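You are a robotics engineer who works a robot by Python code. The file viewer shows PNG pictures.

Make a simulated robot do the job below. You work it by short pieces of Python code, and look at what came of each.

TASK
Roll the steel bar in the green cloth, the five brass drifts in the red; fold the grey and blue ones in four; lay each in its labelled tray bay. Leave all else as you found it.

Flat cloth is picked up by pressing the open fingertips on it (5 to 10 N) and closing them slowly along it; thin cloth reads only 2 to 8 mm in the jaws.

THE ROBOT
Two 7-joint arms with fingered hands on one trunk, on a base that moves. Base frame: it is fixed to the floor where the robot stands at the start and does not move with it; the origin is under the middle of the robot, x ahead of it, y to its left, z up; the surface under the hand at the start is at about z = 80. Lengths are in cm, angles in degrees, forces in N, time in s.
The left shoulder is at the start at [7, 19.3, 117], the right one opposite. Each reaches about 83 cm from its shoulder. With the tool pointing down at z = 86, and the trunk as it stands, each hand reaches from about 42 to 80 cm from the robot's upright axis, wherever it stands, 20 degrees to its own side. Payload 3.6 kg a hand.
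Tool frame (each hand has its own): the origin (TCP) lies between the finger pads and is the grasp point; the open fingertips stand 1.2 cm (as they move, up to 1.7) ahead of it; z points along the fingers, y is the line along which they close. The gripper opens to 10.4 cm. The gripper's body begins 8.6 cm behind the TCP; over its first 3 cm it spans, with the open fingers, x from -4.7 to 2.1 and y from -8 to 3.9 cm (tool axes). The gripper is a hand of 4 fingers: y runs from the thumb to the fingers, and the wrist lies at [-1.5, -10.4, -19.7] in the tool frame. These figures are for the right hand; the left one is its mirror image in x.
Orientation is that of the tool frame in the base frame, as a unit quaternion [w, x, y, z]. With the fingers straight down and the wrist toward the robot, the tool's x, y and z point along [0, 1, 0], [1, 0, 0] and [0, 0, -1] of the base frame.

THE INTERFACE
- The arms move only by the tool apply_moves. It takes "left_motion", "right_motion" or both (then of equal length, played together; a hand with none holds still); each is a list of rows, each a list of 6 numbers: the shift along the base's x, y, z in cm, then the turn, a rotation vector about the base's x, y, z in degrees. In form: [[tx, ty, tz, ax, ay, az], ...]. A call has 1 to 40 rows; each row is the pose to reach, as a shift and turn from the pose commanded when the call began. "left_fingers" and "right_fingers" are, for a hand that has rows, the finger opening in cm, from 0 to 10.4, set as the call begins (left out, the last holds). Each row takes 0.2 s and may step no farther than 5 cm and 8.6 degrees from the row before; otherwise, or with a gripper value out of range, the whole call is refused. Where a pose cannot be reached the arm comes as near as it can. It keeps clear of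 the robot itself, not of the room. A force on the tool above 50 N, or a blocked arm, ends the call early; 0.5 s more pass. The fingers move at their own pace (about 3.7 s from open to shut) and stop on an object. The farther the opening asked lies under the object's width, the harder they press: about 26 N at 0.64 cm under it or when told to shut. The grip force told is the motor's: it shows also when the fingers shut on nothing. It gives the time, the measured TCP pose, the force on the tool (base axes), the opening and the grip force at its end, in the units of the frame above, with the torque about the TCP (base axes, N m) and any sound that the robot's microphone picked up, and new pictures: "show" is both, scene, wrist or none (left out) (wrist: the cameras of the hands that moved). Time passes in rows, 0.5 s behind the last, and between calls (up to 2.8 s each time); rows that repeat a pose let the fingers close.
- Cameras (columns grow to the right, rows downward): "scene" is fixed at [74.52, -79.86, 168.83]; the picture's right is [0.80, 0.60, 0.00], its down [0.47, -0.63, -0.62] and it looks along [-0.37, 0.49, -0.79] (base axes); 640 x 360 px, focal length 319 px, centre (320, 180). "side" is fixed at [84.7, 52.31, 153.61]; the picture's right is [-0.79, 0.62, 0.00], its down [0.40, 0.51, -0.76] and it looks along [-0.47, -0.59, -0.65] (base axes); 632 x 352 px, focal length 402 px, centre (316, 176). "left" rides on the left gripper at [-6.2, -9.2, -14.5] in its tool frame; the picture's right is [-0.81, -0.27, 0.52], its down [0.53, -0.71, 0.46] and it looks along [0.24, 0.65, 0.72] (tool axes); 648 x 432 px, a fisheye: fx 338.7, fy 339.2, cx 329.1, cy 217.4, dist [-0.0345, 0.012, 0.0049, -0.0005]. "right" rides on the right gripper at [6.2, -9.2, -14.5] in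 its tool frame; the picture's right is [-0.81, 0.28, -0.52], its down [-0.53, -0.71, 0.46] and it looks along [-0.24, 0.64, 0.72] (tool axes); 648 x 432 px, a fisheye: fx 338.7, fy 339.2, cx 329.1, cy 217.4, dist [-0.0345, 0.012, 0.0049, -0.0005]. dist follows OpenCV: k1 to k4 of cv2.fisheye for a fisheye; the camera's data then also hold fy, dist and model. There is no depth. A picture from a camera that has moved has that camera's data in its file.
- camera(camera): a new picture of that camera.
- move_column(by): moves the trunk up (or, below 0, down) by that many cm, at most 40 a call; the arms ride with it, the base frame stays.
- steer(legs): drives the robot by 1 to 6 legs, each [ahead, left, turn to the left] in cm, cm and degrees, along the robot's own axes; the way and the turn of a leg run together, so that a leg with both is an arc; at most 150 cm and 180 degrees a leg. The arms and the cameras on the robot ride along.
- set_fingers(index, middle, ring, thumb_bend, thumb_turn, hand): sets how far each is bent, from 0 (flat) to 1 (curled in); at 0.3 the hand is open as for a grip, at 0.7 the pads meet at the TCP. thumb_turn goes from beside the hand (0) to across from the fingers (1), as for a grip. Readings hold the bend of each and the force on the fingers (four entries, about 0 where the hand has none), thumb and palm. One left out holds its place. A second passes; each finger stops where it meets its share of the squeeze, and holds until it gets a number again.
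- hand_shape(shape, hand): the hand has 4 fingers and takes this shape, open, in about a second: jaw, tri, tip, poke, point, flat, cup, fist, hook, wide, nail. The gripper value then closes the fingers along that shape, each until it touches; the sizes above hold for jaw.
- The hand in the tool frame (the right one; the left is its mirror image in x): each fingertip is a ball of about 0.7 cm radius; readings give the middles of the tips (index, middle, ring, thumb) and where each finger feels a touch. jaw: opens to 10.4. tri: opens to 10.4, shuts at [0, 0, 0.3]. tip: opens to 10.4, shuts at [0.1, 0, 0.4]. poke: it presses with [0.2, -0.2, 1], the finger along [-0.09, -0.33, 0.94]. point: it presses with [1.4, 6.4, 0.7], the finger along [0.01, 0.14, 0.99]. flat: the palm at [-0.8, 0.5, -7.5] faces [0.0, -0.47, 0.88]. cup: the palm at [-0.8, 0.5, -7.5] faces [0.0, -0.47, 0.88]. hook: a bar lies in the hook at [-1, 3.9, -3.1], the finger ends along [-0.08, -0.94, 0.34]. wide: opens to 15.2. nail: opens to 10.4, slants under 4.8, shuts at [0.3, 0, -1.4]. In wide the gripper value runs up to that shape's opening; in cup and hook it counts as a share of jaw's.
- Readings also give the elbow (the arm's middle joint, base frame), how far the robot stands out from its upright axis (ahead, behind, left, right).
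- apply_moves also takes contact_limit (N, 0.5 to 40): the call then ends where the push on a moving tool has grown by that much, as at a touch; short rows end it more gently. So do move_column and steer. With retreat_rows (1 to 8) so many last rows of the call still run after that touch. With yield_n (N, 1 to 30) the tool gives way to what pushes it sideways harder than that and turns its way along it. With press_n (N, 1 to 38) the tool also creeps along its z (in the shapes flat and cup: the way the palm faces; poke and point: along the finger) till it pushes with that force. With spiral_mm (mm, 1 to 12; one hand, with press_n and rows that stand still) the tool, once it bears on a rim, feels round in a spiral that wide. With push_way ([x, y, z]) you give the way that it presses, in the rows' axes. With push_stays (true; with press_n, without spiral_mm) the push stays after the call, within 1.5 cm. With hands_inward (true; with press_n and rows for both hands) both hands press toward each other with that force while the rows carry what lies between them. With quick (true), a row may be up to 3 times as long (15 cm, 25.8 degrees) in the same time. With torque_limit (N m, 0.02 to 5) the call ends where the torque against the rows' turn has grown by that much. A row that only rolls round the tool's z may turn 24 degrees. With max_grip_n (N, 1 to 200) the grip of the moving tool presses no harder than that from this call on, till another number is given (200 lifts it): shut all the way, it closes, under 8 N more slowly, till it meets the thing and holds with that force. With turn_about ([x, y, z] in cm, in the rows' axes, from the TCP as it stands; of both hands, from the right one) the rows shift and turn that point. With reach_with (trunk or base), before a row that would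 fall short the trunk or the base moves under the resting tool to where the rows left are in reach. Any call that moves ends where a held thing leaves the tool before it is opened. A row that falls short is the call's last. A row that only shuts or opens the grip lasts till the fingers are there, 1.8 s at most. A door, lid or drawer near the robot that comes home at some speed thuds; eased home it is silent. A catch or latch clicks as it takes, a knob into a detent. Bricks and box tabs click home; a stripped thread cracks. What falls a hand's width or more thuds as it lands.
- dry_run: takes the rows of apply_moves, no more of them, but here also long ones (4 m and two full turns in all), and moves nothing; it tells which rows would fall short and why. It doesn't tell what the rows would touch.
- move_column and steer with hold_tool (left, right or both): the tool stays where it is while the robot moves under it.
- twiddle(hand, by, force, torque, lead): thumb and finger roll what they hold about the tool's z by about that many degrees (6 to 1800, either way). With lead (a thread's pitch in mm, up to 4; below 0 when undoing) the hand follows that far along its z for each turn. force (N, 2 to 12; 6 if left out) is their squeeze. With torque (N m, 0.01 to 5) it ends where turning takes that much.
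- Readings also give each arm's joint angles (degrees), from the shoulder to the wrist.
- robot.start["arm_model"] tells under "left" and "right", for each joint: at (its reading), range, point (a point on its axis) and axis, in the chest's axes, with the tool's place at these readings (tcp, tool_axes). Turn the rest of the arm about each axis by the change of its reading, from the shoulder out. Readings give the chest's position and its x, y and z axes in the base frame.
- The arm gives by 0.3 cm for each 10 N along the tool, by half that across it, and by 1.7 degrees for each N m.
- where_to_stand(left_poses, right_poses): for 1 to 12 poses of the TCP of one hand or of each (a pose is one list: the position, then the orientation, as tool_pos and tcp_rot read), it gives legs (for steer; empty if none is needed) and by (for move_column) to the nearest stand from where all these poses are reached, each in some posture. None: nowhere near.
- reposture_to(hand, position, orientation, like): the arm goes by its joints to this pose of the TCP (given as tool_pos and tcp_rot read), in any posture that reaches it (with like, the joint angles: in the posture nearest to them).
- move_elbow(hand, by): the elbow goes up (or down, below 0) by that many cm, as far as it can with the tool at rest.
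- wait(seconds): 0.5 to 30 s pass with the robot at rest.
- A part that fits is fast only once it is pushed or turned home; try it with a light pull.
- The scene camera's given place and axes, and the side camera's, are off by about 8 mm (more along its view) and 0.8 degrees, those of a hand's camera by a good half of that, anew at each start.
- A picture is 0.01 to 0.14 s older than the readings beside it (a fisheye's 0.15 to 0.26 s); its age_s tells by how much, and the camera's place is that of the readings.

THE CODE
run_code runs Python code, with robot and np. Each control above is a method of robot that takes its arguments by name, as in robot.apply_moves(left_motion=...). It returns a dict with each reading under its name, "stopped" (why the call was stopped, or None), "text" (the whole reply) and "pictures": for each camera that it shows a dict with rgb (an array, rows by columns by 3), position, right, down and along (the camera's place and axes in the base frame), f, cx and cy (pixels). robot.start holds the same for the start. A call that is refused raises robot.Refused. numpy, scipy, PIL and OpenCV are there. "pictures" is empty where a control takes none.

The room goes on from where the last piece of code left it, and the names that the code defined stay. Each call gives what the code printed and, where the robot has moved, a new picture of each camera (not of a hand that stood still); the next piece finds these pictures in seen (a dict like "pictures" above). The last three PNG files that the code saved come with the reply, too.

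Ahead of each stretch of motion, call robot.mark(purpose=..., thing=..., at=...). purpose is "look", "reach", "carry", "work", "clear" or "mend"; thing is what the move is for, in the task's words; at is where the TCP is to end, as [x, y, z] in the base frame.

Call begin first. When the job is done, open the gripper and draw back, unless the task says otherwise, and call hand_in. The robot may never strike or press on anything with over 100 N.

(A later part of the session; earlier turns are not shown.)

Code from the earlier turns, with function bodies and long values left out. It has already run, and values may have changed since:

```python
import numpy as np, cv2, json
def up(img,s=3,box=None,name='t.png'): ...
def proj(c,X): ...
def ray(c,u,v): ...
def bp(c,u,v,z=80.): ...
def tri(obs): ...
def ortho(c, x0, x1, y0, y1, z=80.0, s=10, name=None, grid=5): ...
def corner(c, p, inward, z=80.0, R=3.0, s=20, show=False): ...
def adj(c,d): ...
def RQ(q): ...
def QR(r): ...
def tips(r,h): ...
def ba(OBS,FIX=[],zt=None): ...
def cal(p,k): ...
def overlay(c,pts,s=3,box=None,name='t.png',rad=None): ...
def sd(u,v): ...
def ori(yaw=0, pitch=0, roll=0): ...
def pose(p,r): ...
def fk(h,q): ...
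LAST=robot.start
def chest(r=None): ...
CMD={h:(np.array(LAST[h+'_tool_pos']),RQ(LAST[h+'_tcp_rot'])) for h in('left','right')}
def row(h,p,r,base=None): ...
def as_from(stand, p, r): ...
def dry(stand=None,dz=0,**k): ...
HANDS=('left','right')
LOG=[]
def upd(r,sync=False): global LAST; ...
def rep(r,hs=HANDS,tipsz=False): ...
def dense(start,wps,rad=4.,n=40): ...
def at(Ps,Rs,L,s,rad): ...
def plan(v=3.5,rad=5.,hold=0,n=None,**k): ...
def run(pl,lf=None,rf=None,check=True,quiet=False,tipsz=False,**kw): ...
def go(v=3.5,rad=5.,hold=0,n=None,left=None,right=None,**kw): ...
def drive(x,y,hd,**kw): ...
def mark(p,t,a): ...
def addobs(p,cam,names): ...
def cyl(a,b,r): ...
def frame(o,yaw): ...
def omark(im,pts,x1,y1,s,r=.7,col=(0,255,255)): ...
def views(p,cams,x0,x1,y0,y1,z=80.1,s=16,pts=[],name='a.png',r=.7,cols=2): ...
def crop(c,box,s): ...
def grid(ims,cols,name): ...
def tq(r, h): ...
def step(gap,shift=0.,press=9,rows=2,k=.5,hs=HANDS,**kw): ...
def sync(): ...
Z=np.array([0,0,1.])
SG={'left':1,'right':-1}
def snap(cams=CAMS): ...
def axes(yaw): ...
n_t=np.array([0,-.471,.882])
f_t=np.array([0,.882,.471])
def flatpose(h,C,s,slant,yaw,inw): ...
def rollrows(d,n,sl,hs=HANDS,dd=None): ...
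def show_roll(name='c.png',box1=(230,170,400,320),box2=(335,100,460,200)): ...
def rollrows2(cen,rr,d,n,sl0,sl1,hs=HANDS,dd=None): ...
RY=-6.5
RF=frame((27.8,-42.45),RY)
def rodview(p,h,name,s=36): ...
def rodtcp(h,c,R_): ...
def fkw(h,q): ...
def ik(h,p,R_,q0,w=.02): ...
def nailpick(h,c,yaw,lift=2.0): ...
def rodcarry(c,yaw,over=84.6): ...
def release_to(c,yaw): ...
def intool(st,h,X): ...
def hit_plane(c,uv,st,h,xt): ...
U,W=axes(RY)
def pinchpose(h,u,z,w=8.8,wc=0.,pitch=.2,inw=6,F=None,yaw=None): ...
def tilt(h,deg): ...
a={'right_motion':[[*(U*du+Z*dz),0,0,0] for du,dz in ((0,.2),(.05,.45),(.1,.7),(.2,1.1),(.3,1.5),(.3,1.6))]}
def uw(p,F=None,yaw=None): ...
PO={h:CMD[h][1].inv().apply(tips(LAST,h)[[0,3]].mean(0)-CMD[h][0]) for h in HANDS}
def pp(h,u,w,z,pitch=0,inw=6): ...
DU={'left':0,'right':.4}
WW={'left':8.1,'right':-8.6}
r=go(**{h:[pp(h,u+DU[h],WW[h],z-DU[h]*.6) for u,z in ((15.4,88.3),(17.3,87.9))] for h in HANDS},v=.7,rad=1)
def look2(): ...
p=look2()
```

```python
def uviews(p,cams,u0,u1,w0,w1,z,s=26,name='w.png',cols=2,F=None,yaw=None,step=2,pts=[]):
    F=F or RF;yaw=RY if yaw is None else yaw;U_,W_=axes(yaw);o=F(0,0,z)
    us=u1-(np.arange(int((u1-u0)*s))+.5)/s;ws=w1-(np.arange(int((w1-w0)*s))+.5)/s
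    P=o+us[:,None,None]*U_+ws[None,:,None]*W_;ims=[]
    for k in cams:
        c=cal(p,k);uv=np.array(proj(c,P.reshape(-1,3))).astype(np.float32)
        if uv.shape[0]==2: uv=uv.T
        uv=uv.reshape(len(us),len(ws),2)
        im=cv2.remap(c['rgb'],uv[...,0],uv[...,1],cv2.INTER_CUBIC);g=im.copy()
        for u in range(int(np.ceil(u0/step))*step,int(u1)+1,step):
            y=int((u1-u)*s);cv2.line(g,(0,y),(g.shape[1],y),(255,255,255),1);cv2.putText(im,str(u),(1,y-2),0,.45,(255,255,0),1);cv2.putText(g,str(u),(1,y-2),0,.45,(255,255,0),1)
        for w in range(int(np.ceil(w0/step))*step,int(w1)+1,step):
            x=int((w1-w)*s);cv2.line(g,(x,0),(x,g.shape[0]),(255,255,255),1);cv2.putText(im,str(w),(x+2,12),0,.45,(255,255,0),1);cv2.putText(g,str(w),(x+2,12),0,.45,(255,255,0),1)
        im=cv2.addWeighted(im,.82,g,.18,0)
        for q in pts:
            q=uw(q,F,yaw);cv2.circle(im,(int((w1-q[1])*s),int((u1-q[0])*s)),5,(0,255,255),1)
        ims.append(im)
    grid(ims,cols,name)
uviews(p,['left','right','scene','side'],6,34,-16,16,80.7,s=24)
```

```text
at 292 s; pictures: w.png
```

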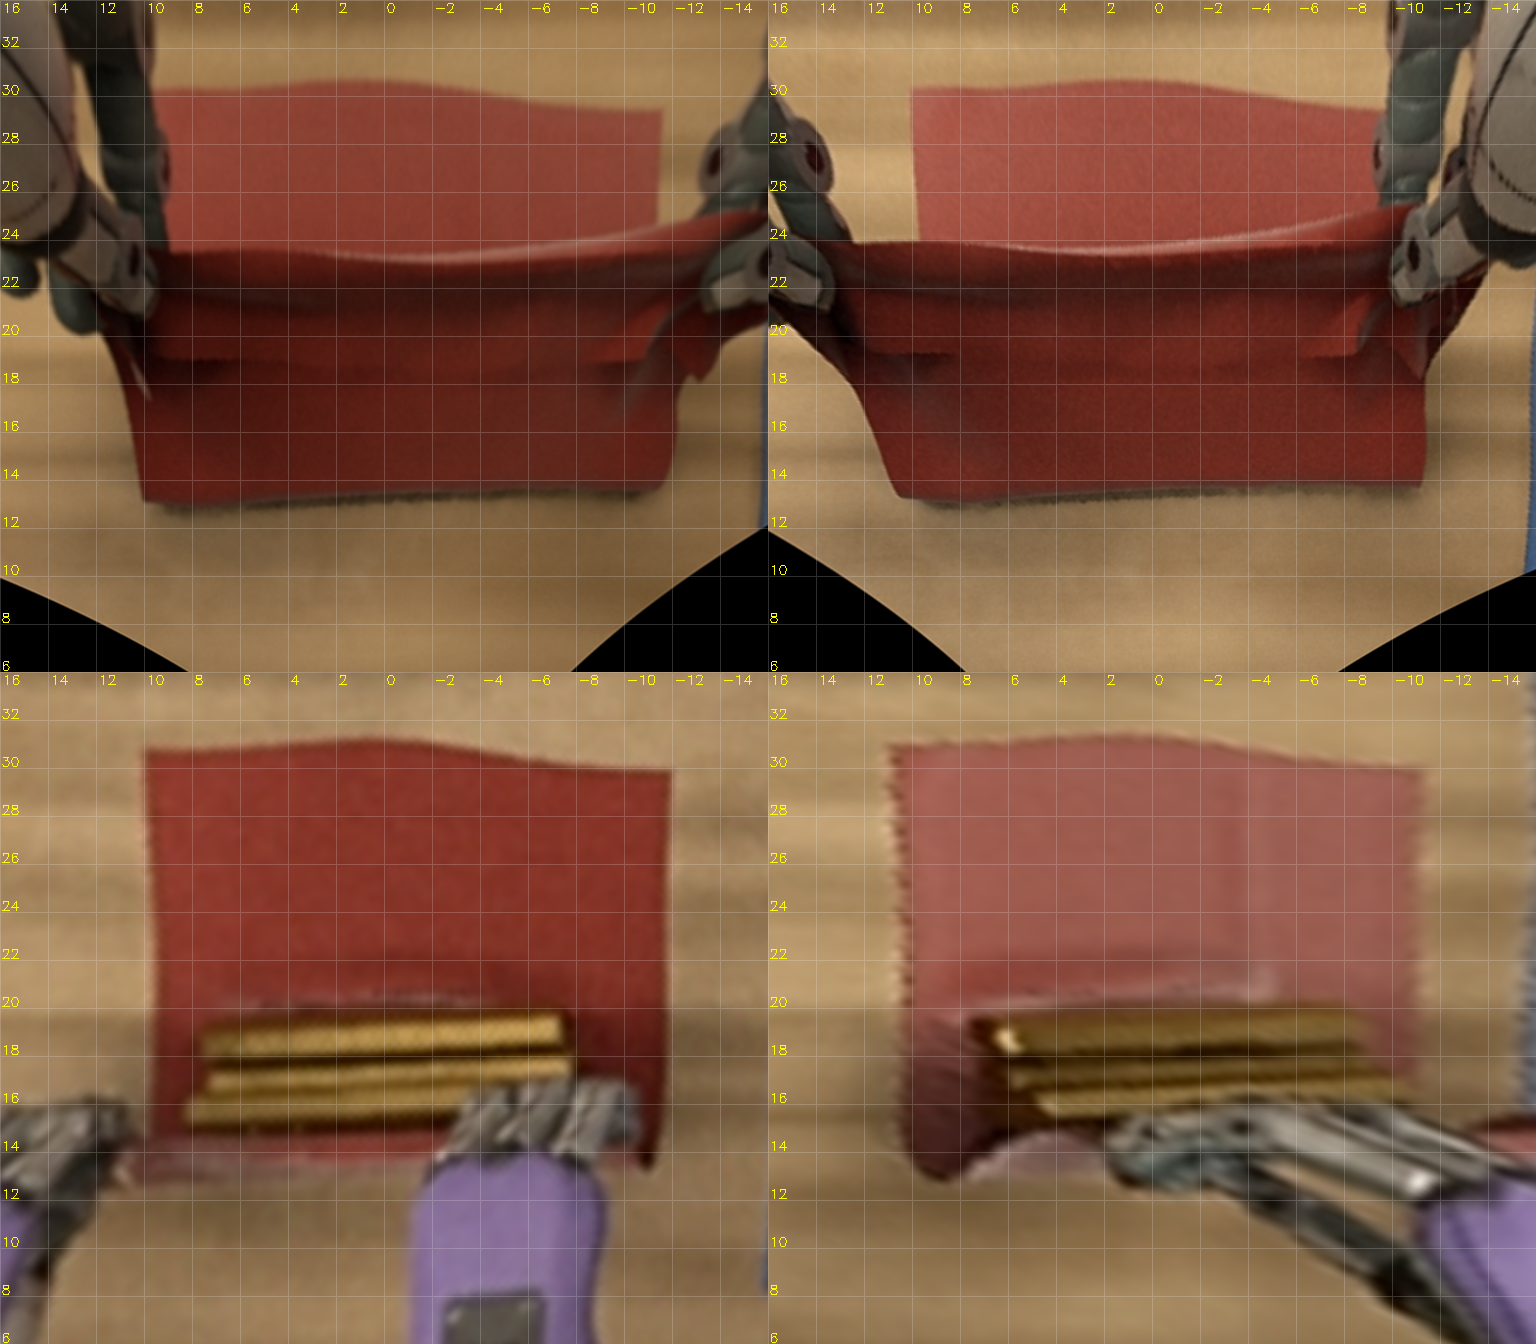

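```python
DU={'left':0,'right':.6};WW={'left':8.15,'right':-8.6}
r=go(**{h:[pp(h,u+DU[h],WW[h],z) for u,z in ((18.6,85.9),(19.7,83.5),(20.1,81.5))] for h in HANDS},v=1.1,rad=1.5)
p=look2()
```

```text
t 294.6 stopped None base [-10.91, -38.9, -6.0] chest [-5.38, -39.45, 117.95]
  left [47.3, -35.83, 81.86] F [0.5, -0.3, 3.1] T [-0.07, 0.02, -0.02] gap 0.0 grip 12.1 ff [0.1, 0.0, 0.1, 0.0, 0.1, 0.1] q [61.7, 22.0, -39.1, 98.7, 18.0, -79.6, 34.2]
  right [46.19, -53.69, 81.79] F [-0.6, 2.4, 1.6] T [-0.02, -0.04, 0.01] gap 0.29 grip 12.1 ff [0.0, 0.0, 0.0, 0.1, 0.0, 0.0] q [57.3, 13.5, -29.1, 96.8, 10.7, -81.7, 25.3]
at 295 s; pictures: scene, right, left, side, c.png, d.png
```

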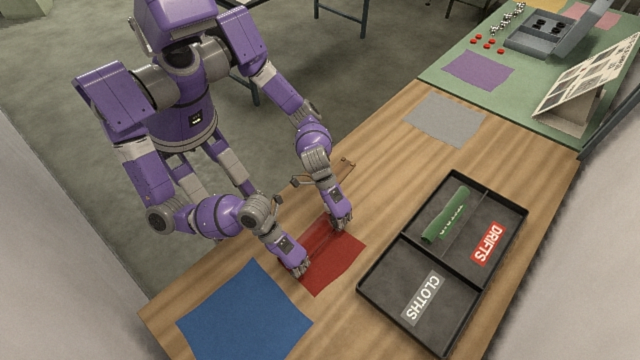

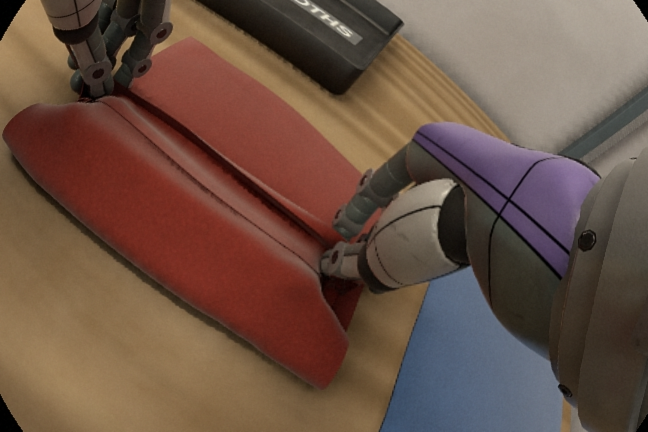

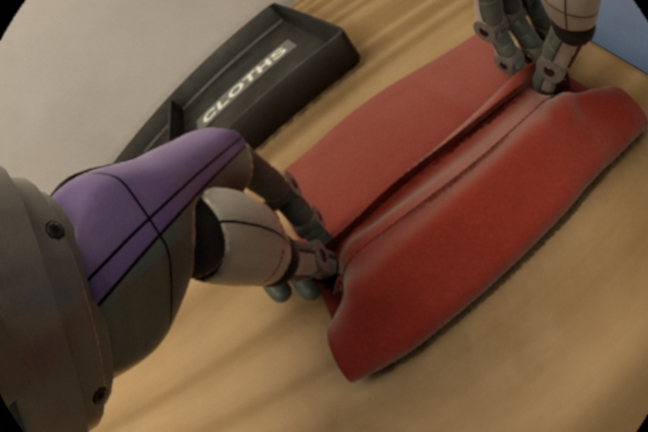

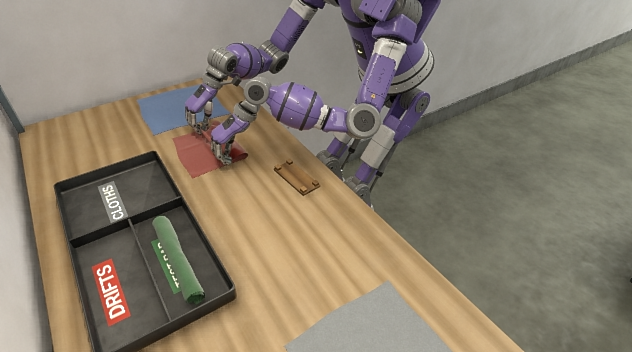

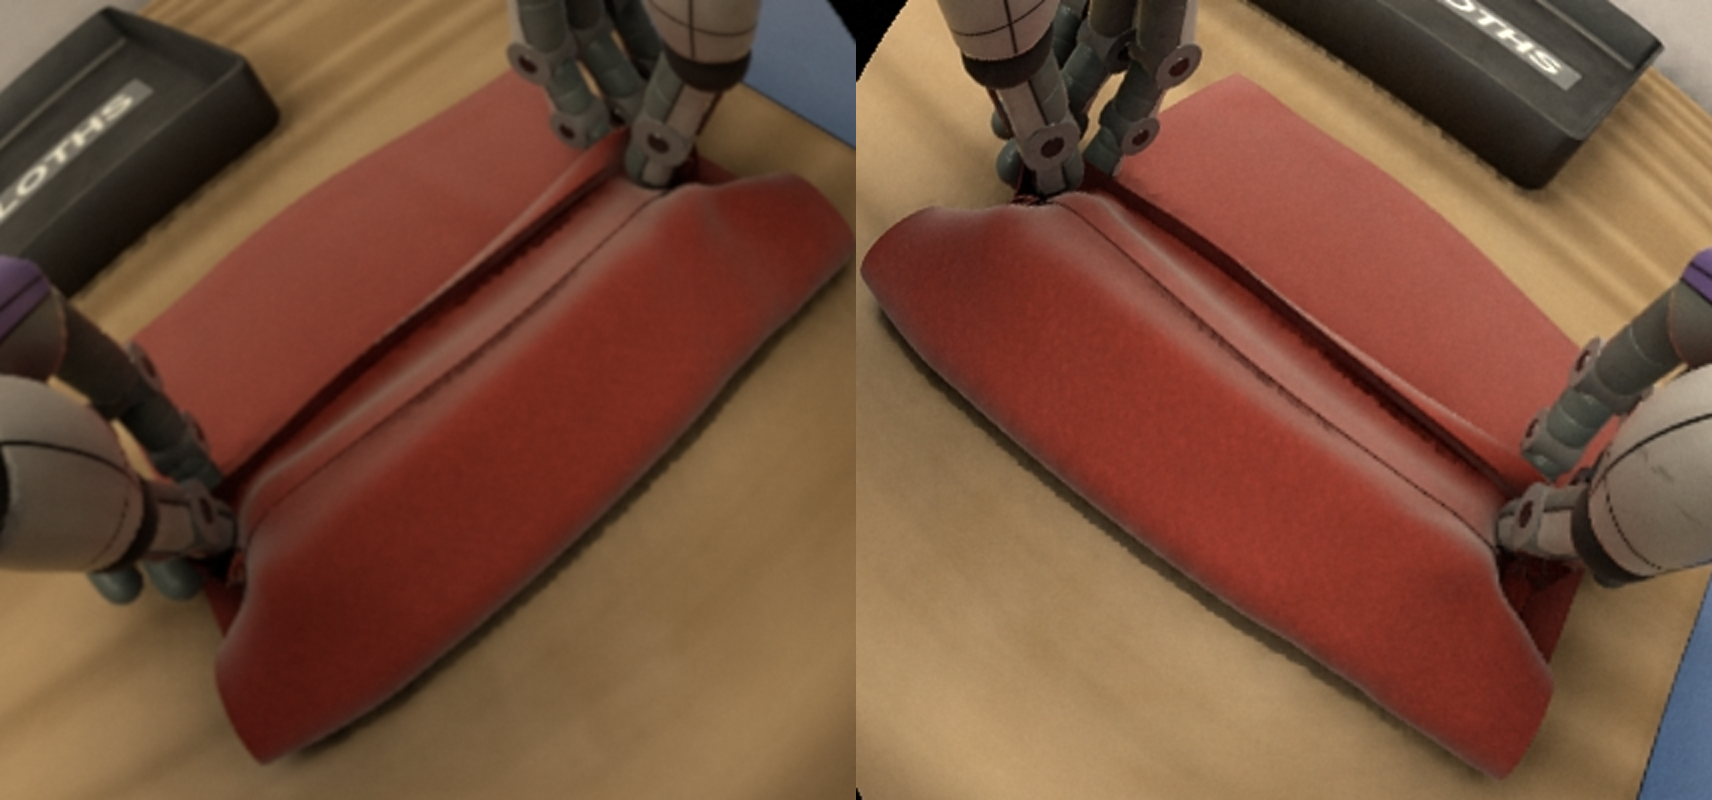

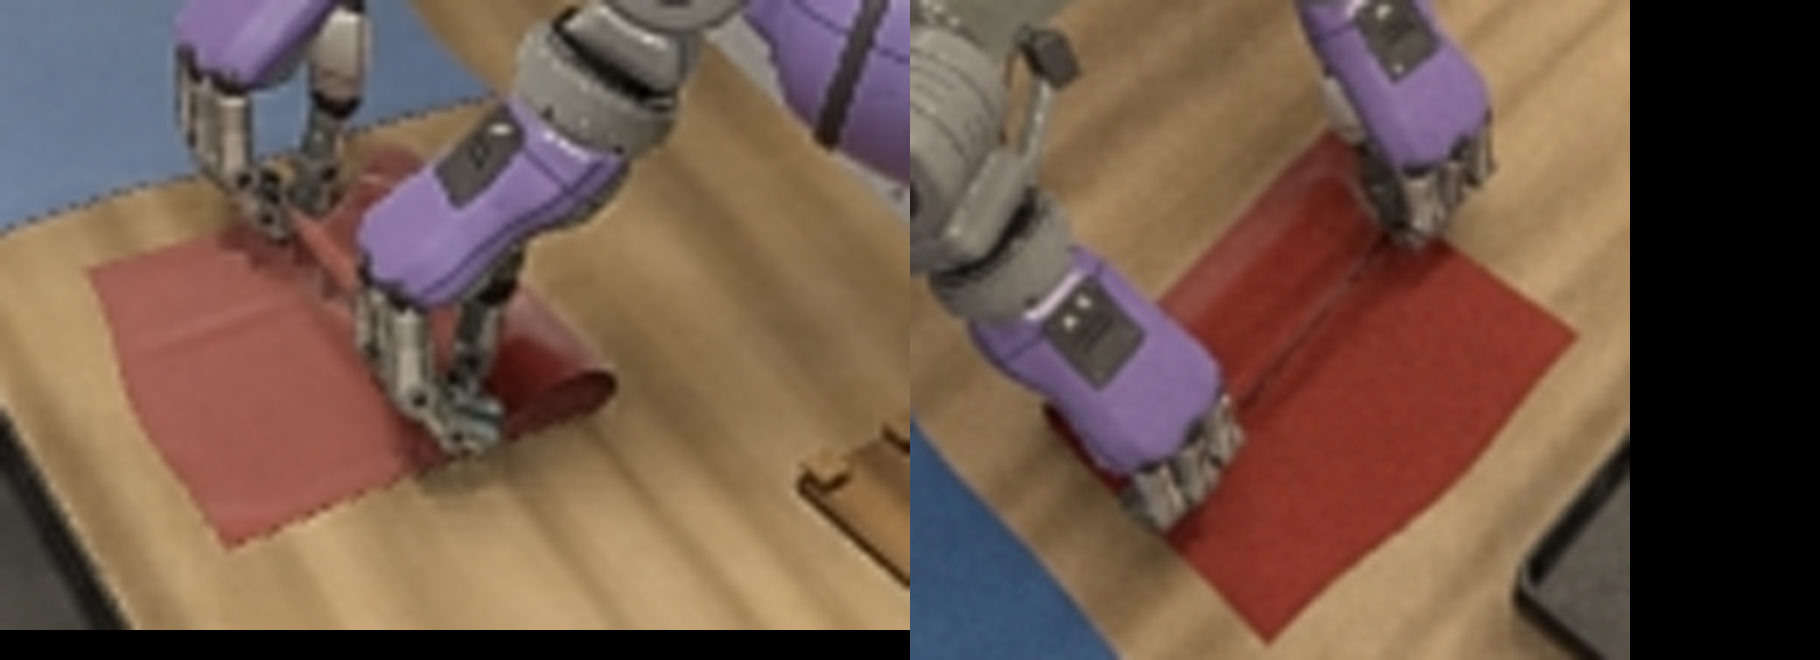

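```python
mark('work','red cloth',RF(24,0,82))
pl={h:[(CMD[h][0]+U*du+Z*dz,CMD[h][1]) for du,dz in ((.1,.4),(.4,.65),(.8,.8),(1.2,.9),(1.4,.9))] for h in HANDS}
r=run(pl,lf=2.2,rf=2.2,tipsz=True)
p=look2()
uviews(p,['left','right'],10,34,-14,14,81.6,s=28,pts=np.vstack([tips(r,h)[[0,3]] for h in HANDS]))
```

```text
t 296.3 stopped None base [-10.91, -38.9, -6.0] chest [-5.33, -39.46, 117.95]
  left [48.69, -36.05, 82.62] F [0.3, 0.2, 0.1] T [-0.03, 0.03, -0.01] gap 2.38 grip 0.0 ff [0.1, 0.1, 0.1, 0.0, 0.0, 0.0] q [64.1, 20.8, -38.8, 95.8, 19.0, -79.7, 33.0]
    tips [[-0.64, 1.82, 0.44], [1.06, 1.85, 0.35], [2.73, 1.82, 0.0], [0.08, -1.95, 0.26]] world [[50.33, -37.07, 82.18], [50.72, -35.41, 82.27], [51.05, -33.77, 82.61], [46.8, -35.56, 82.36]]
  right [47.57, -53.87, 82.66] F [-0.3, 0.2, -0.2] T [-0.03, -0.05, -0.02] gap 2.23 grip 0.1 ff [0.0, 0.1, 0.0, 0.0, 0.1, 0.1] q [59.9, 12.7, -28.8, 94.1, 11.4, -81.9, 24.4]
    tips [[0.58, 1.81, 0.39], [-1.0, 1.8, 0.44], [-2.86, 1.89, 0.1], [0.04, -1.96, 0.36]] world [[49.39, -53.31, 82.28], [49.36, -54.89, 82.23], [49.44, -56.75, 82.57], [45.61, -53.81, 82.29]]
at 296 s; pictures: scene, right, left, side, c.png, d.png, w.png
```

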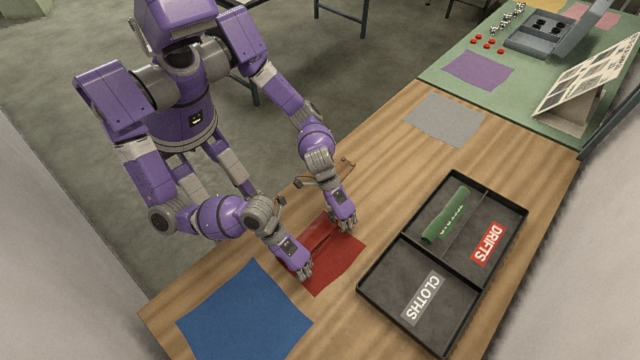

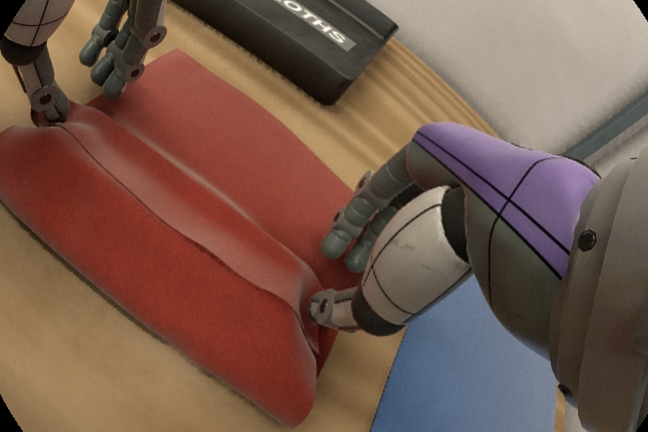

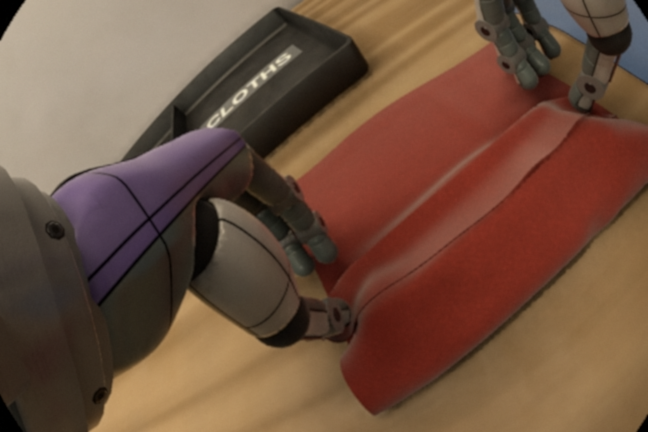

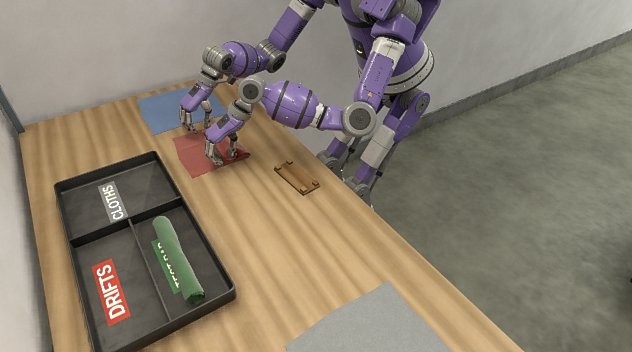

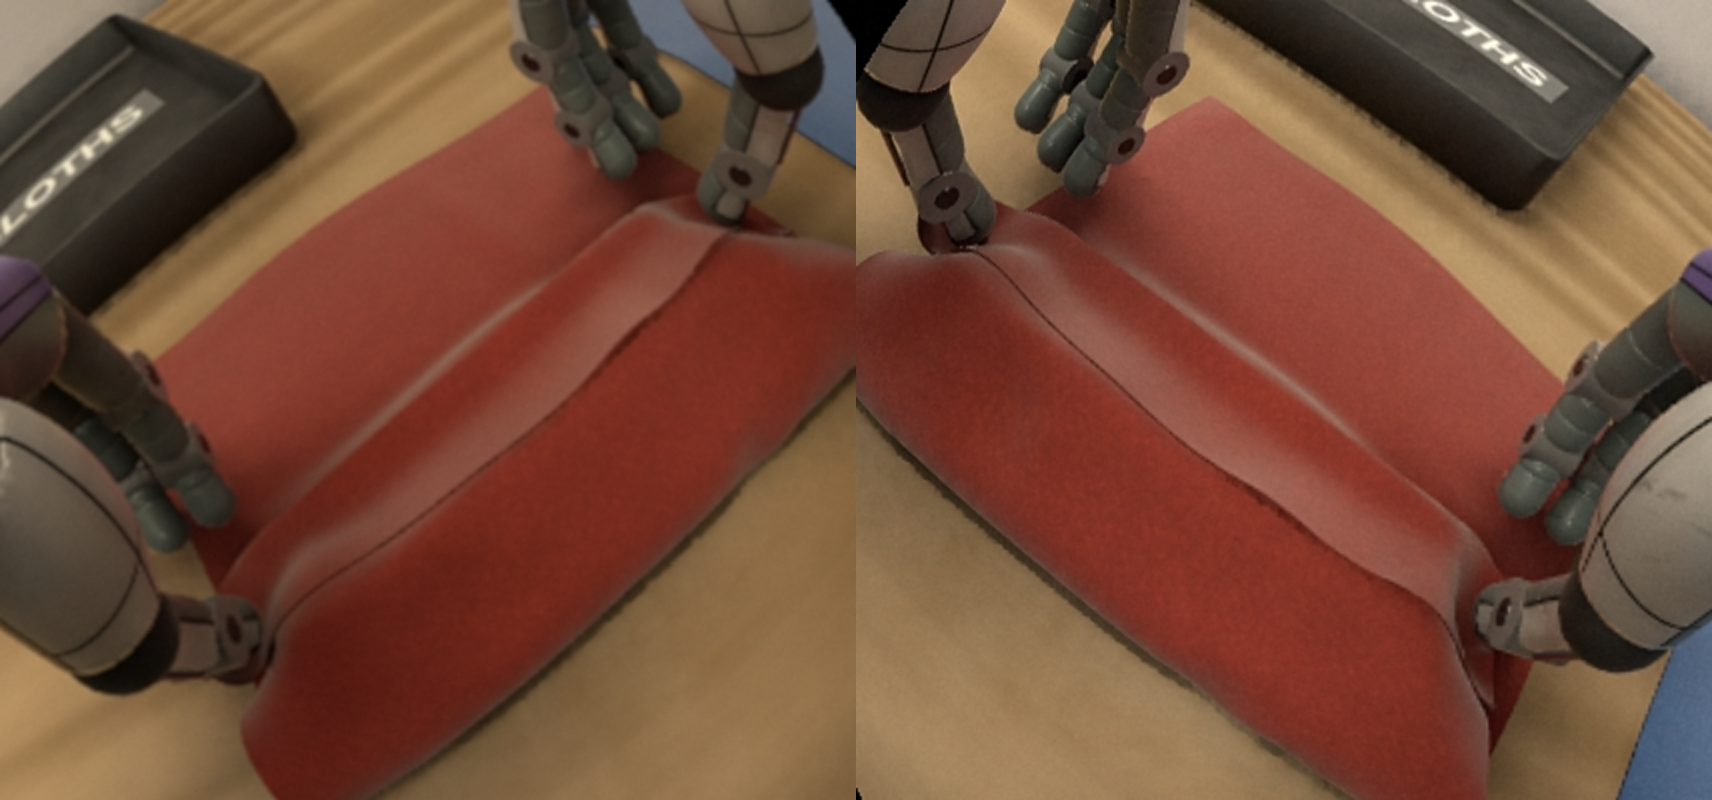

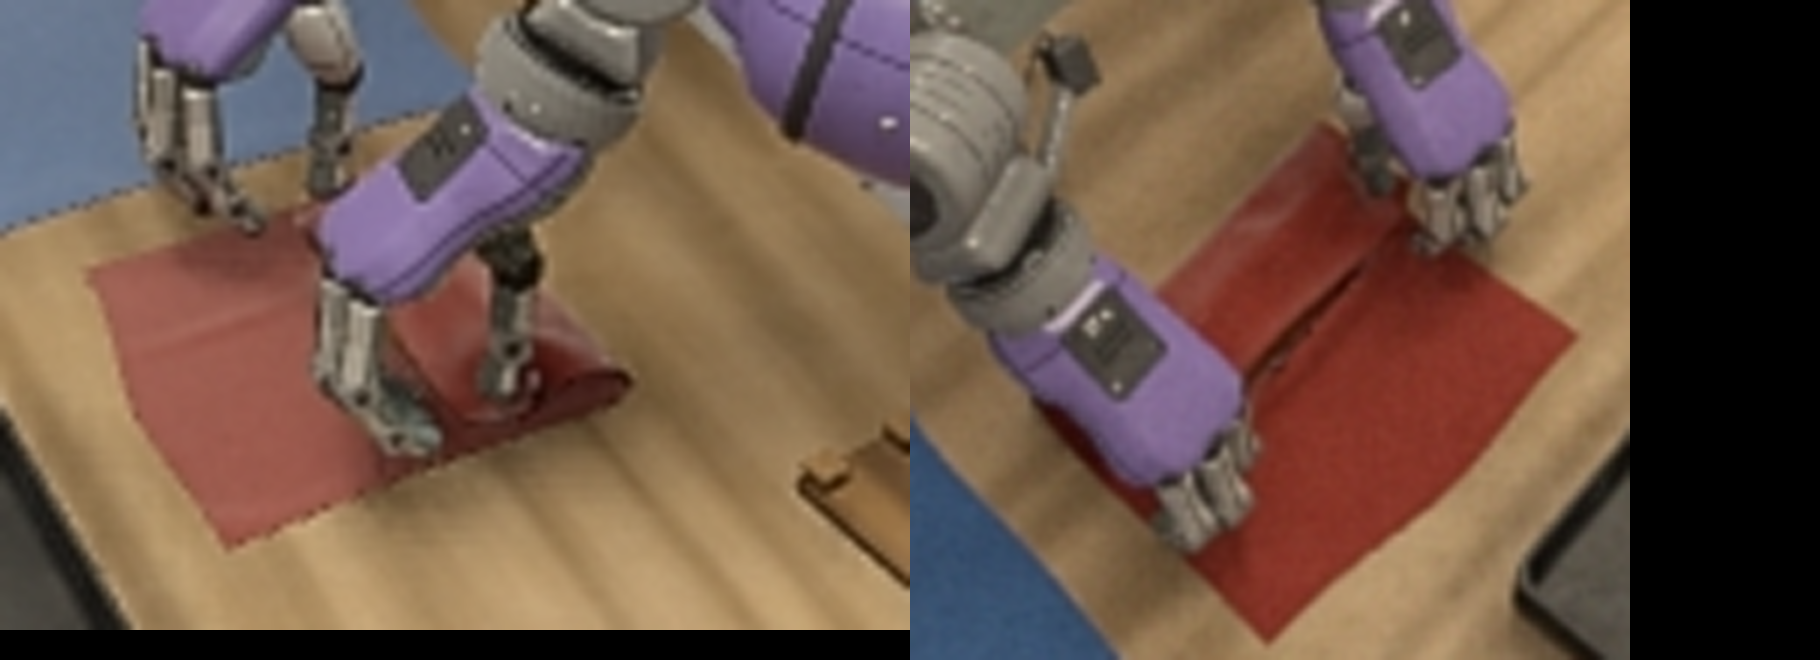

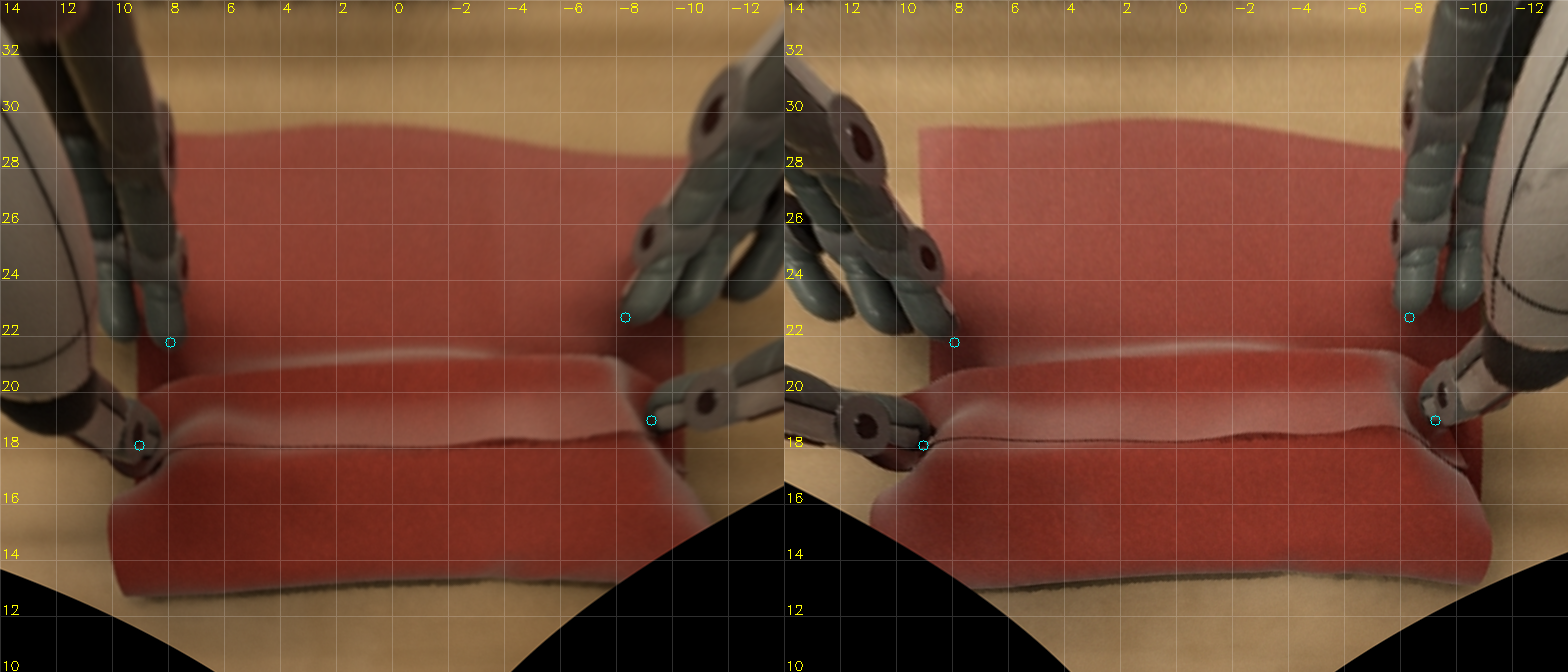

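```python
TH={h:np.array(LAST[h+'_fingertips'])[3] for h in HANDS}
def thp(h,u,w,z,pitch=7,inw=15):
    R_=ori(RY-inw*SG[h],pitch);return RF(u,w,z)-R_.apply(TH[h]),R_
WW={'left':6.2,'right':-6.8};DU={'left':0,'right':.6}
mark('work','red cloth',RF(27,0,81.6))
r=go(**{h:[thp(h,18.2+DU[h],9.0*SG[h],83.7,3,9),thp(h,17.8+DU[h],WW[h],84.1),thp(h,17.9+DU[h],WW[h],83.05)] for h in HANDS},n=7,rad=.8)
p=snap(['left','right'])
grid([crop(p['left'],(220,0,648,400),2.),crop(p['right'],(0,0,428,400),2.)],2,'c.png')
```

```text
t 298.3 stopped None base [-10.91, -38.9, -6.0] chest [-5.34, -39.47, 117.96]
  left [47.95, -39.09, 83.54] F [0.3, 0.3, 0.5] T [-0.02, 0.05, -0.04] gap 2.38 grip 0.0 ff [0.1, 0.0, 0.0, 0.0, 0.1, 0.1] q [61.9, 21.6, -40.4, 100.2, 18.9, -72.1, 28.5]
  right [47.31, -51.07, 83.75] F [-0.2, 0.0, 0.3] T [0.0, -0.04, -0.01] gap 2.27 grip 0.1 ff [0.0, 0.1, 0.1, 0.0, 0.1, 0.0] q [57.6, 14.7, -31.3, 99.3, 13.8, -74.8, 20.6]
at 298 s; pictures: scene, right, left, side, c.png
```

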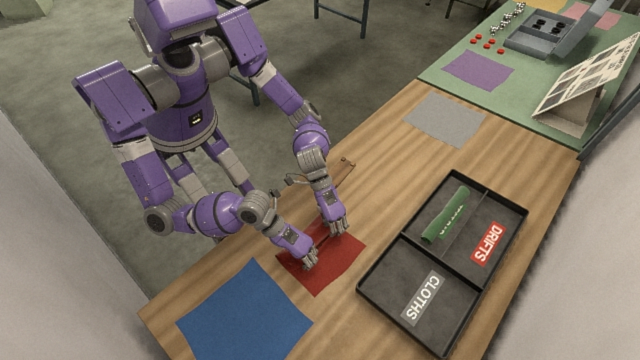

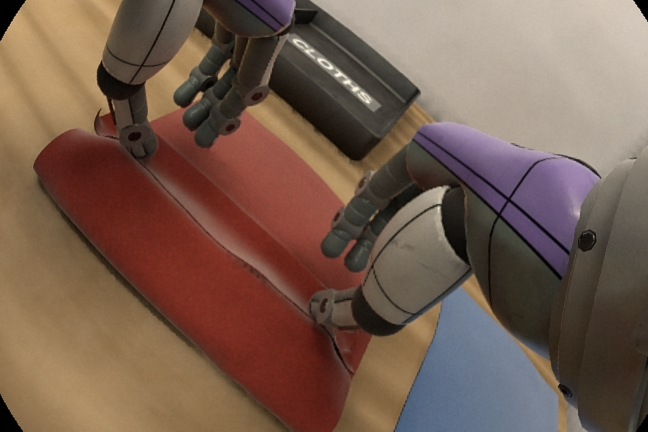

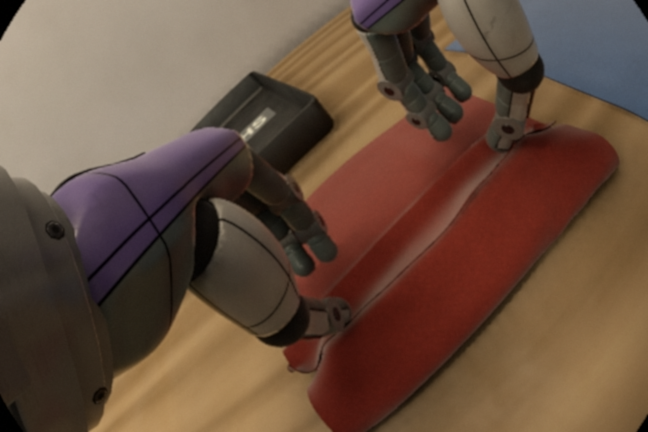

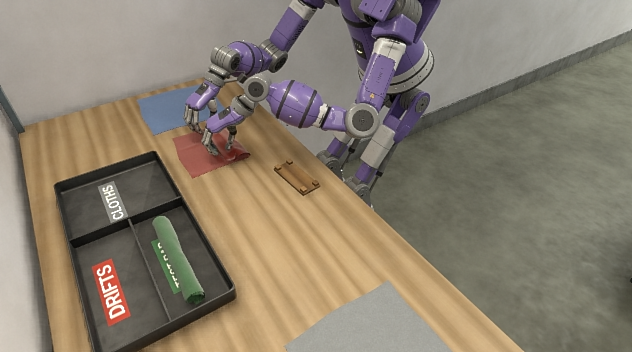

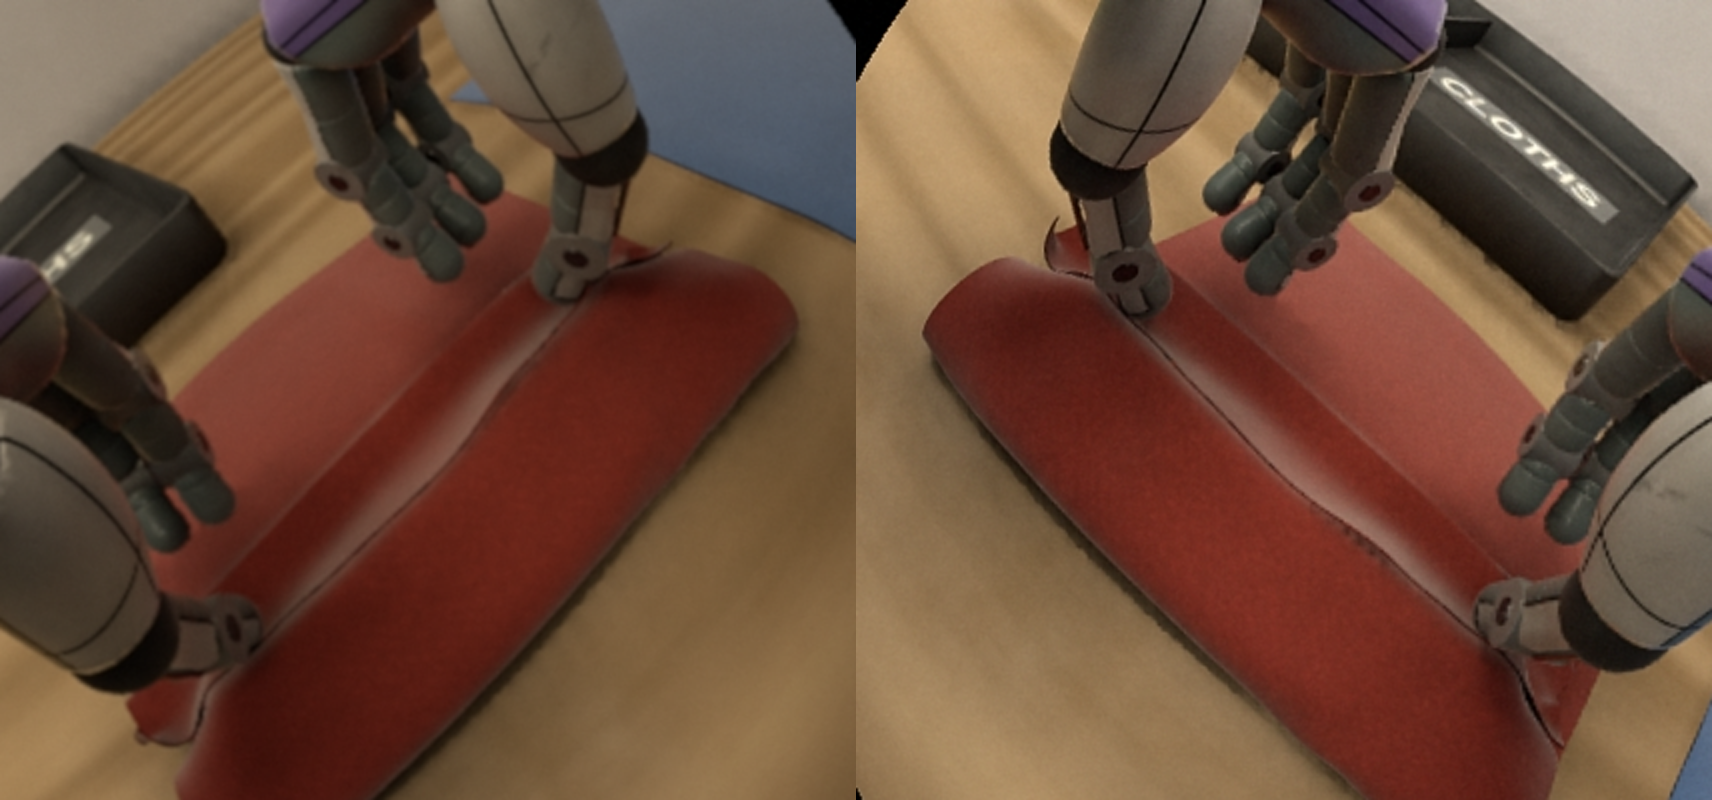

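```python
path=[(18.5,82.85),(19.2,82.7),(19.9,82.4),(20.5,81.95),(21.0,81.55),(21.6,81.3),(22.4,81.2),(23.3,81.15),(24.2,81.1),(24.8,81.1)]
r=run({h:[thp(h,u+DU[h],WW[h],z) for u,z in path] for h in HANDS},tipsz=True)
p=look2()
```

```text
t 300.9 stopped None base [-10.91, -38.9, -6.0] chest [-5.35, -39.46, 117.99]
  left [54.83, -39.88, 81.57] F [0.2, 0.3, 0.1] T [-0.03, 0.03, -0.03] gap 2.38 grip 0.1 ff [0.0, 0.0, 0.0, 0.0, 0.0, 0.0] q [69.6, 15.6, -40.7, 78.7, 21.7, -61.7, 21.8]
    tips [[-0.64, 1.82, 0.44], [1.06, 1.85, 0.35], [2.73, 1.82, 0.0], [0.08, -1.95, 0.26]] world [[56.32, -41.16, 81.35], [56.97, -39.59, 81.44], [57.52, -38.01, 81.78], [53.09, -39.1, 81.08]]
  right [54.14, -51.88, 81.72] F [-0.6, 0.3, 0.1] T [-0.04, -0.06, -0.05] gap 2.3 grip 0.2 ff [0.1, 0.0, 0.0, 0.0, 0.0, 0.0] q [67.8, 12.4, -35.0, 77.8, 18.2, -63.0, 18.3]
    tips [[0.58, 1.81, 0.39], [-1.0, 1.8, 0.44], [-2.86, 1.89, 0.1], [0.04, -1.96, 0.36]] world [[55.88, -51.04, 81.55], [56.11, -52.6, 81.5], [56.43, -54.43, 81.85], [52.25, -52.12, 81.12]]
at 301 s; pictures: scene, right, left, side, c.png, d.png
```

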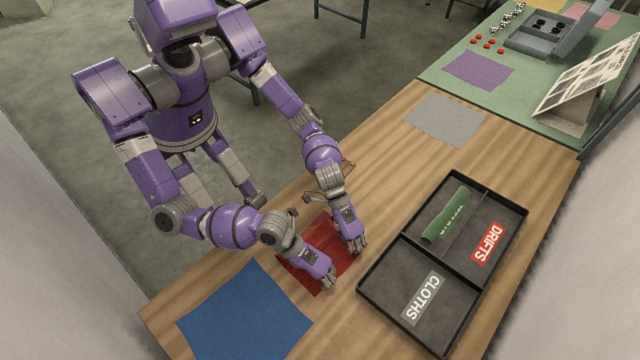

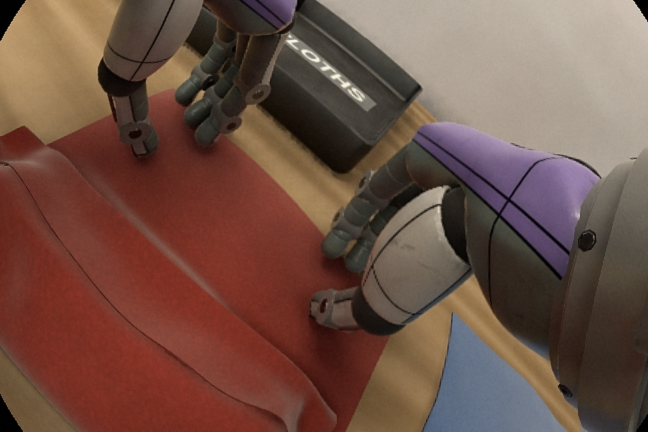

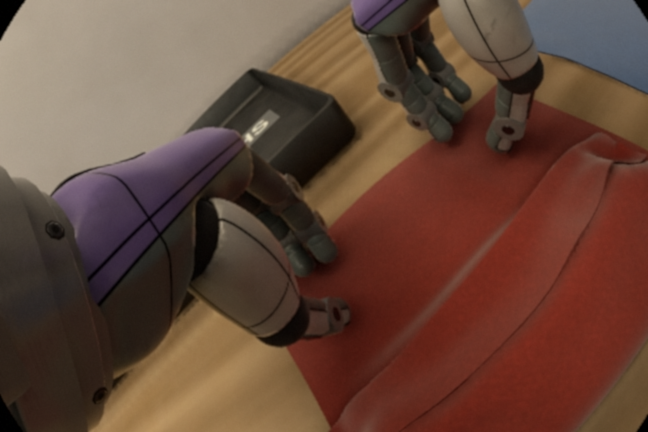

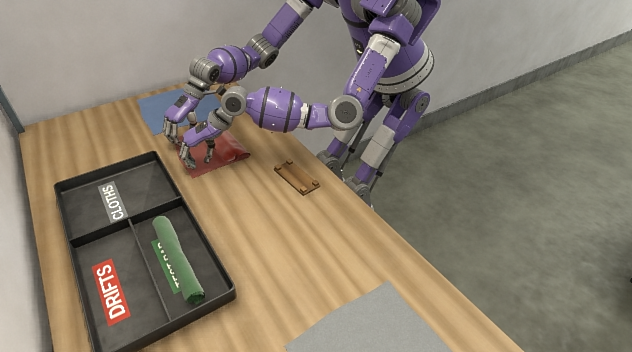

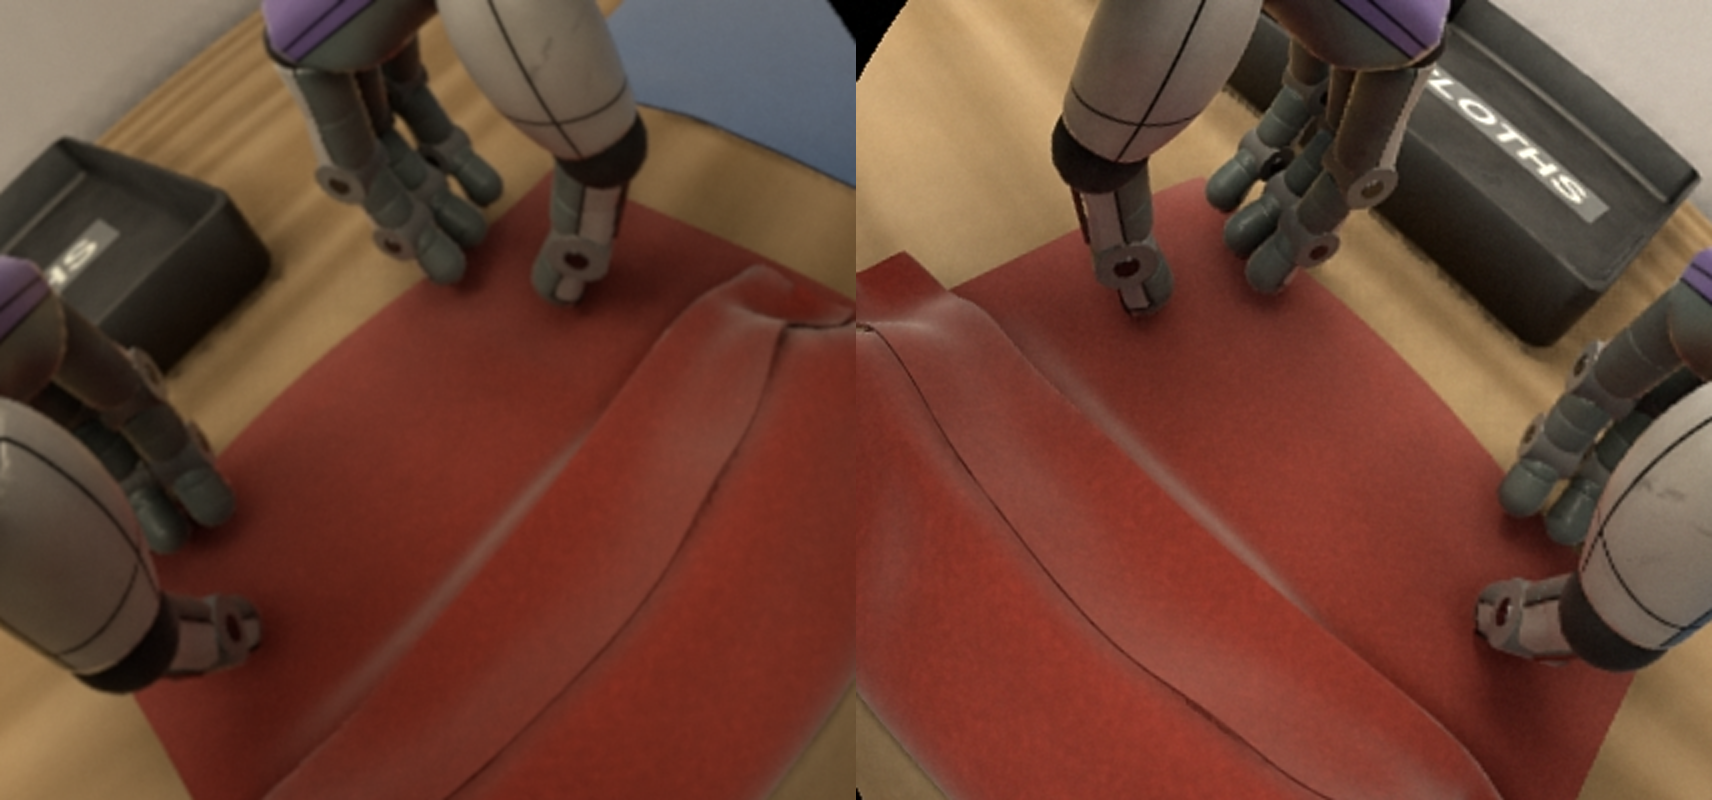

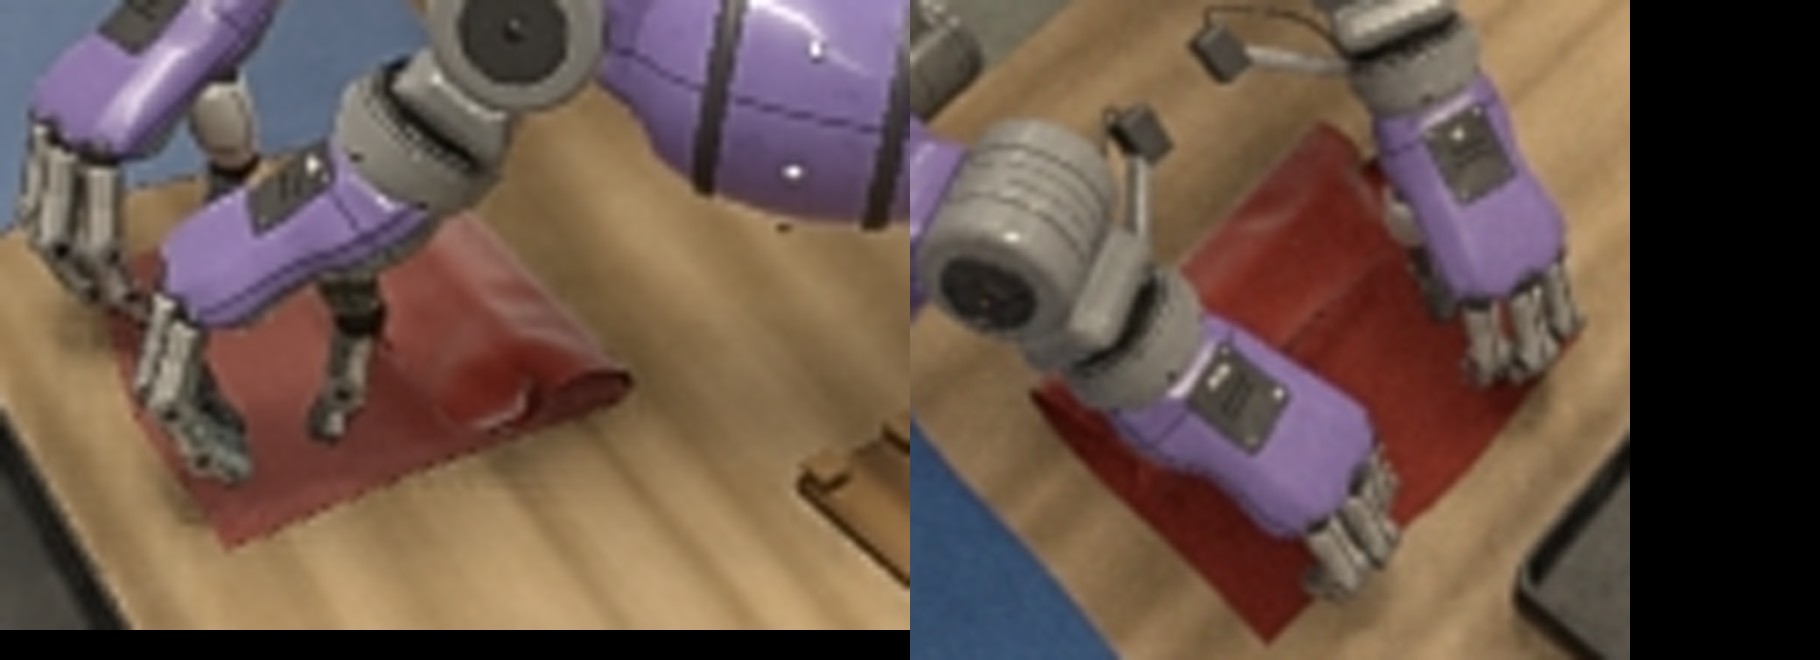

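```python
r0=[r for r in LOG if abs(r.get('time',0)-81.0)<.11][0]
for h in HANDS: print(h,r0[h+'_fingertips'])
print(f_t,n_t)
uviews(p,['left','right'],10,34,-14,14,81.9,s=28)
uviews(p,['scene','side'],10,34,-14,14,81.0,s=22,name='v.png')
```

```text
left [[-1.19, 9.66, -2.42], [1.15, 10.61, -1.92], [3.3, 9.77, -2.31], [-3.98, 5.62, -4.69]]
right [[1.22, 9.62, -2.54], [-1.08, 10.67, -1.86], [-3.27, 9.77, -2.46], [3.98, 5.7, -4.69]]
[0.    0.882 0.471] [ 0.    -0.471  0.882]
at 301 s; pictures: w.png, v.png
```

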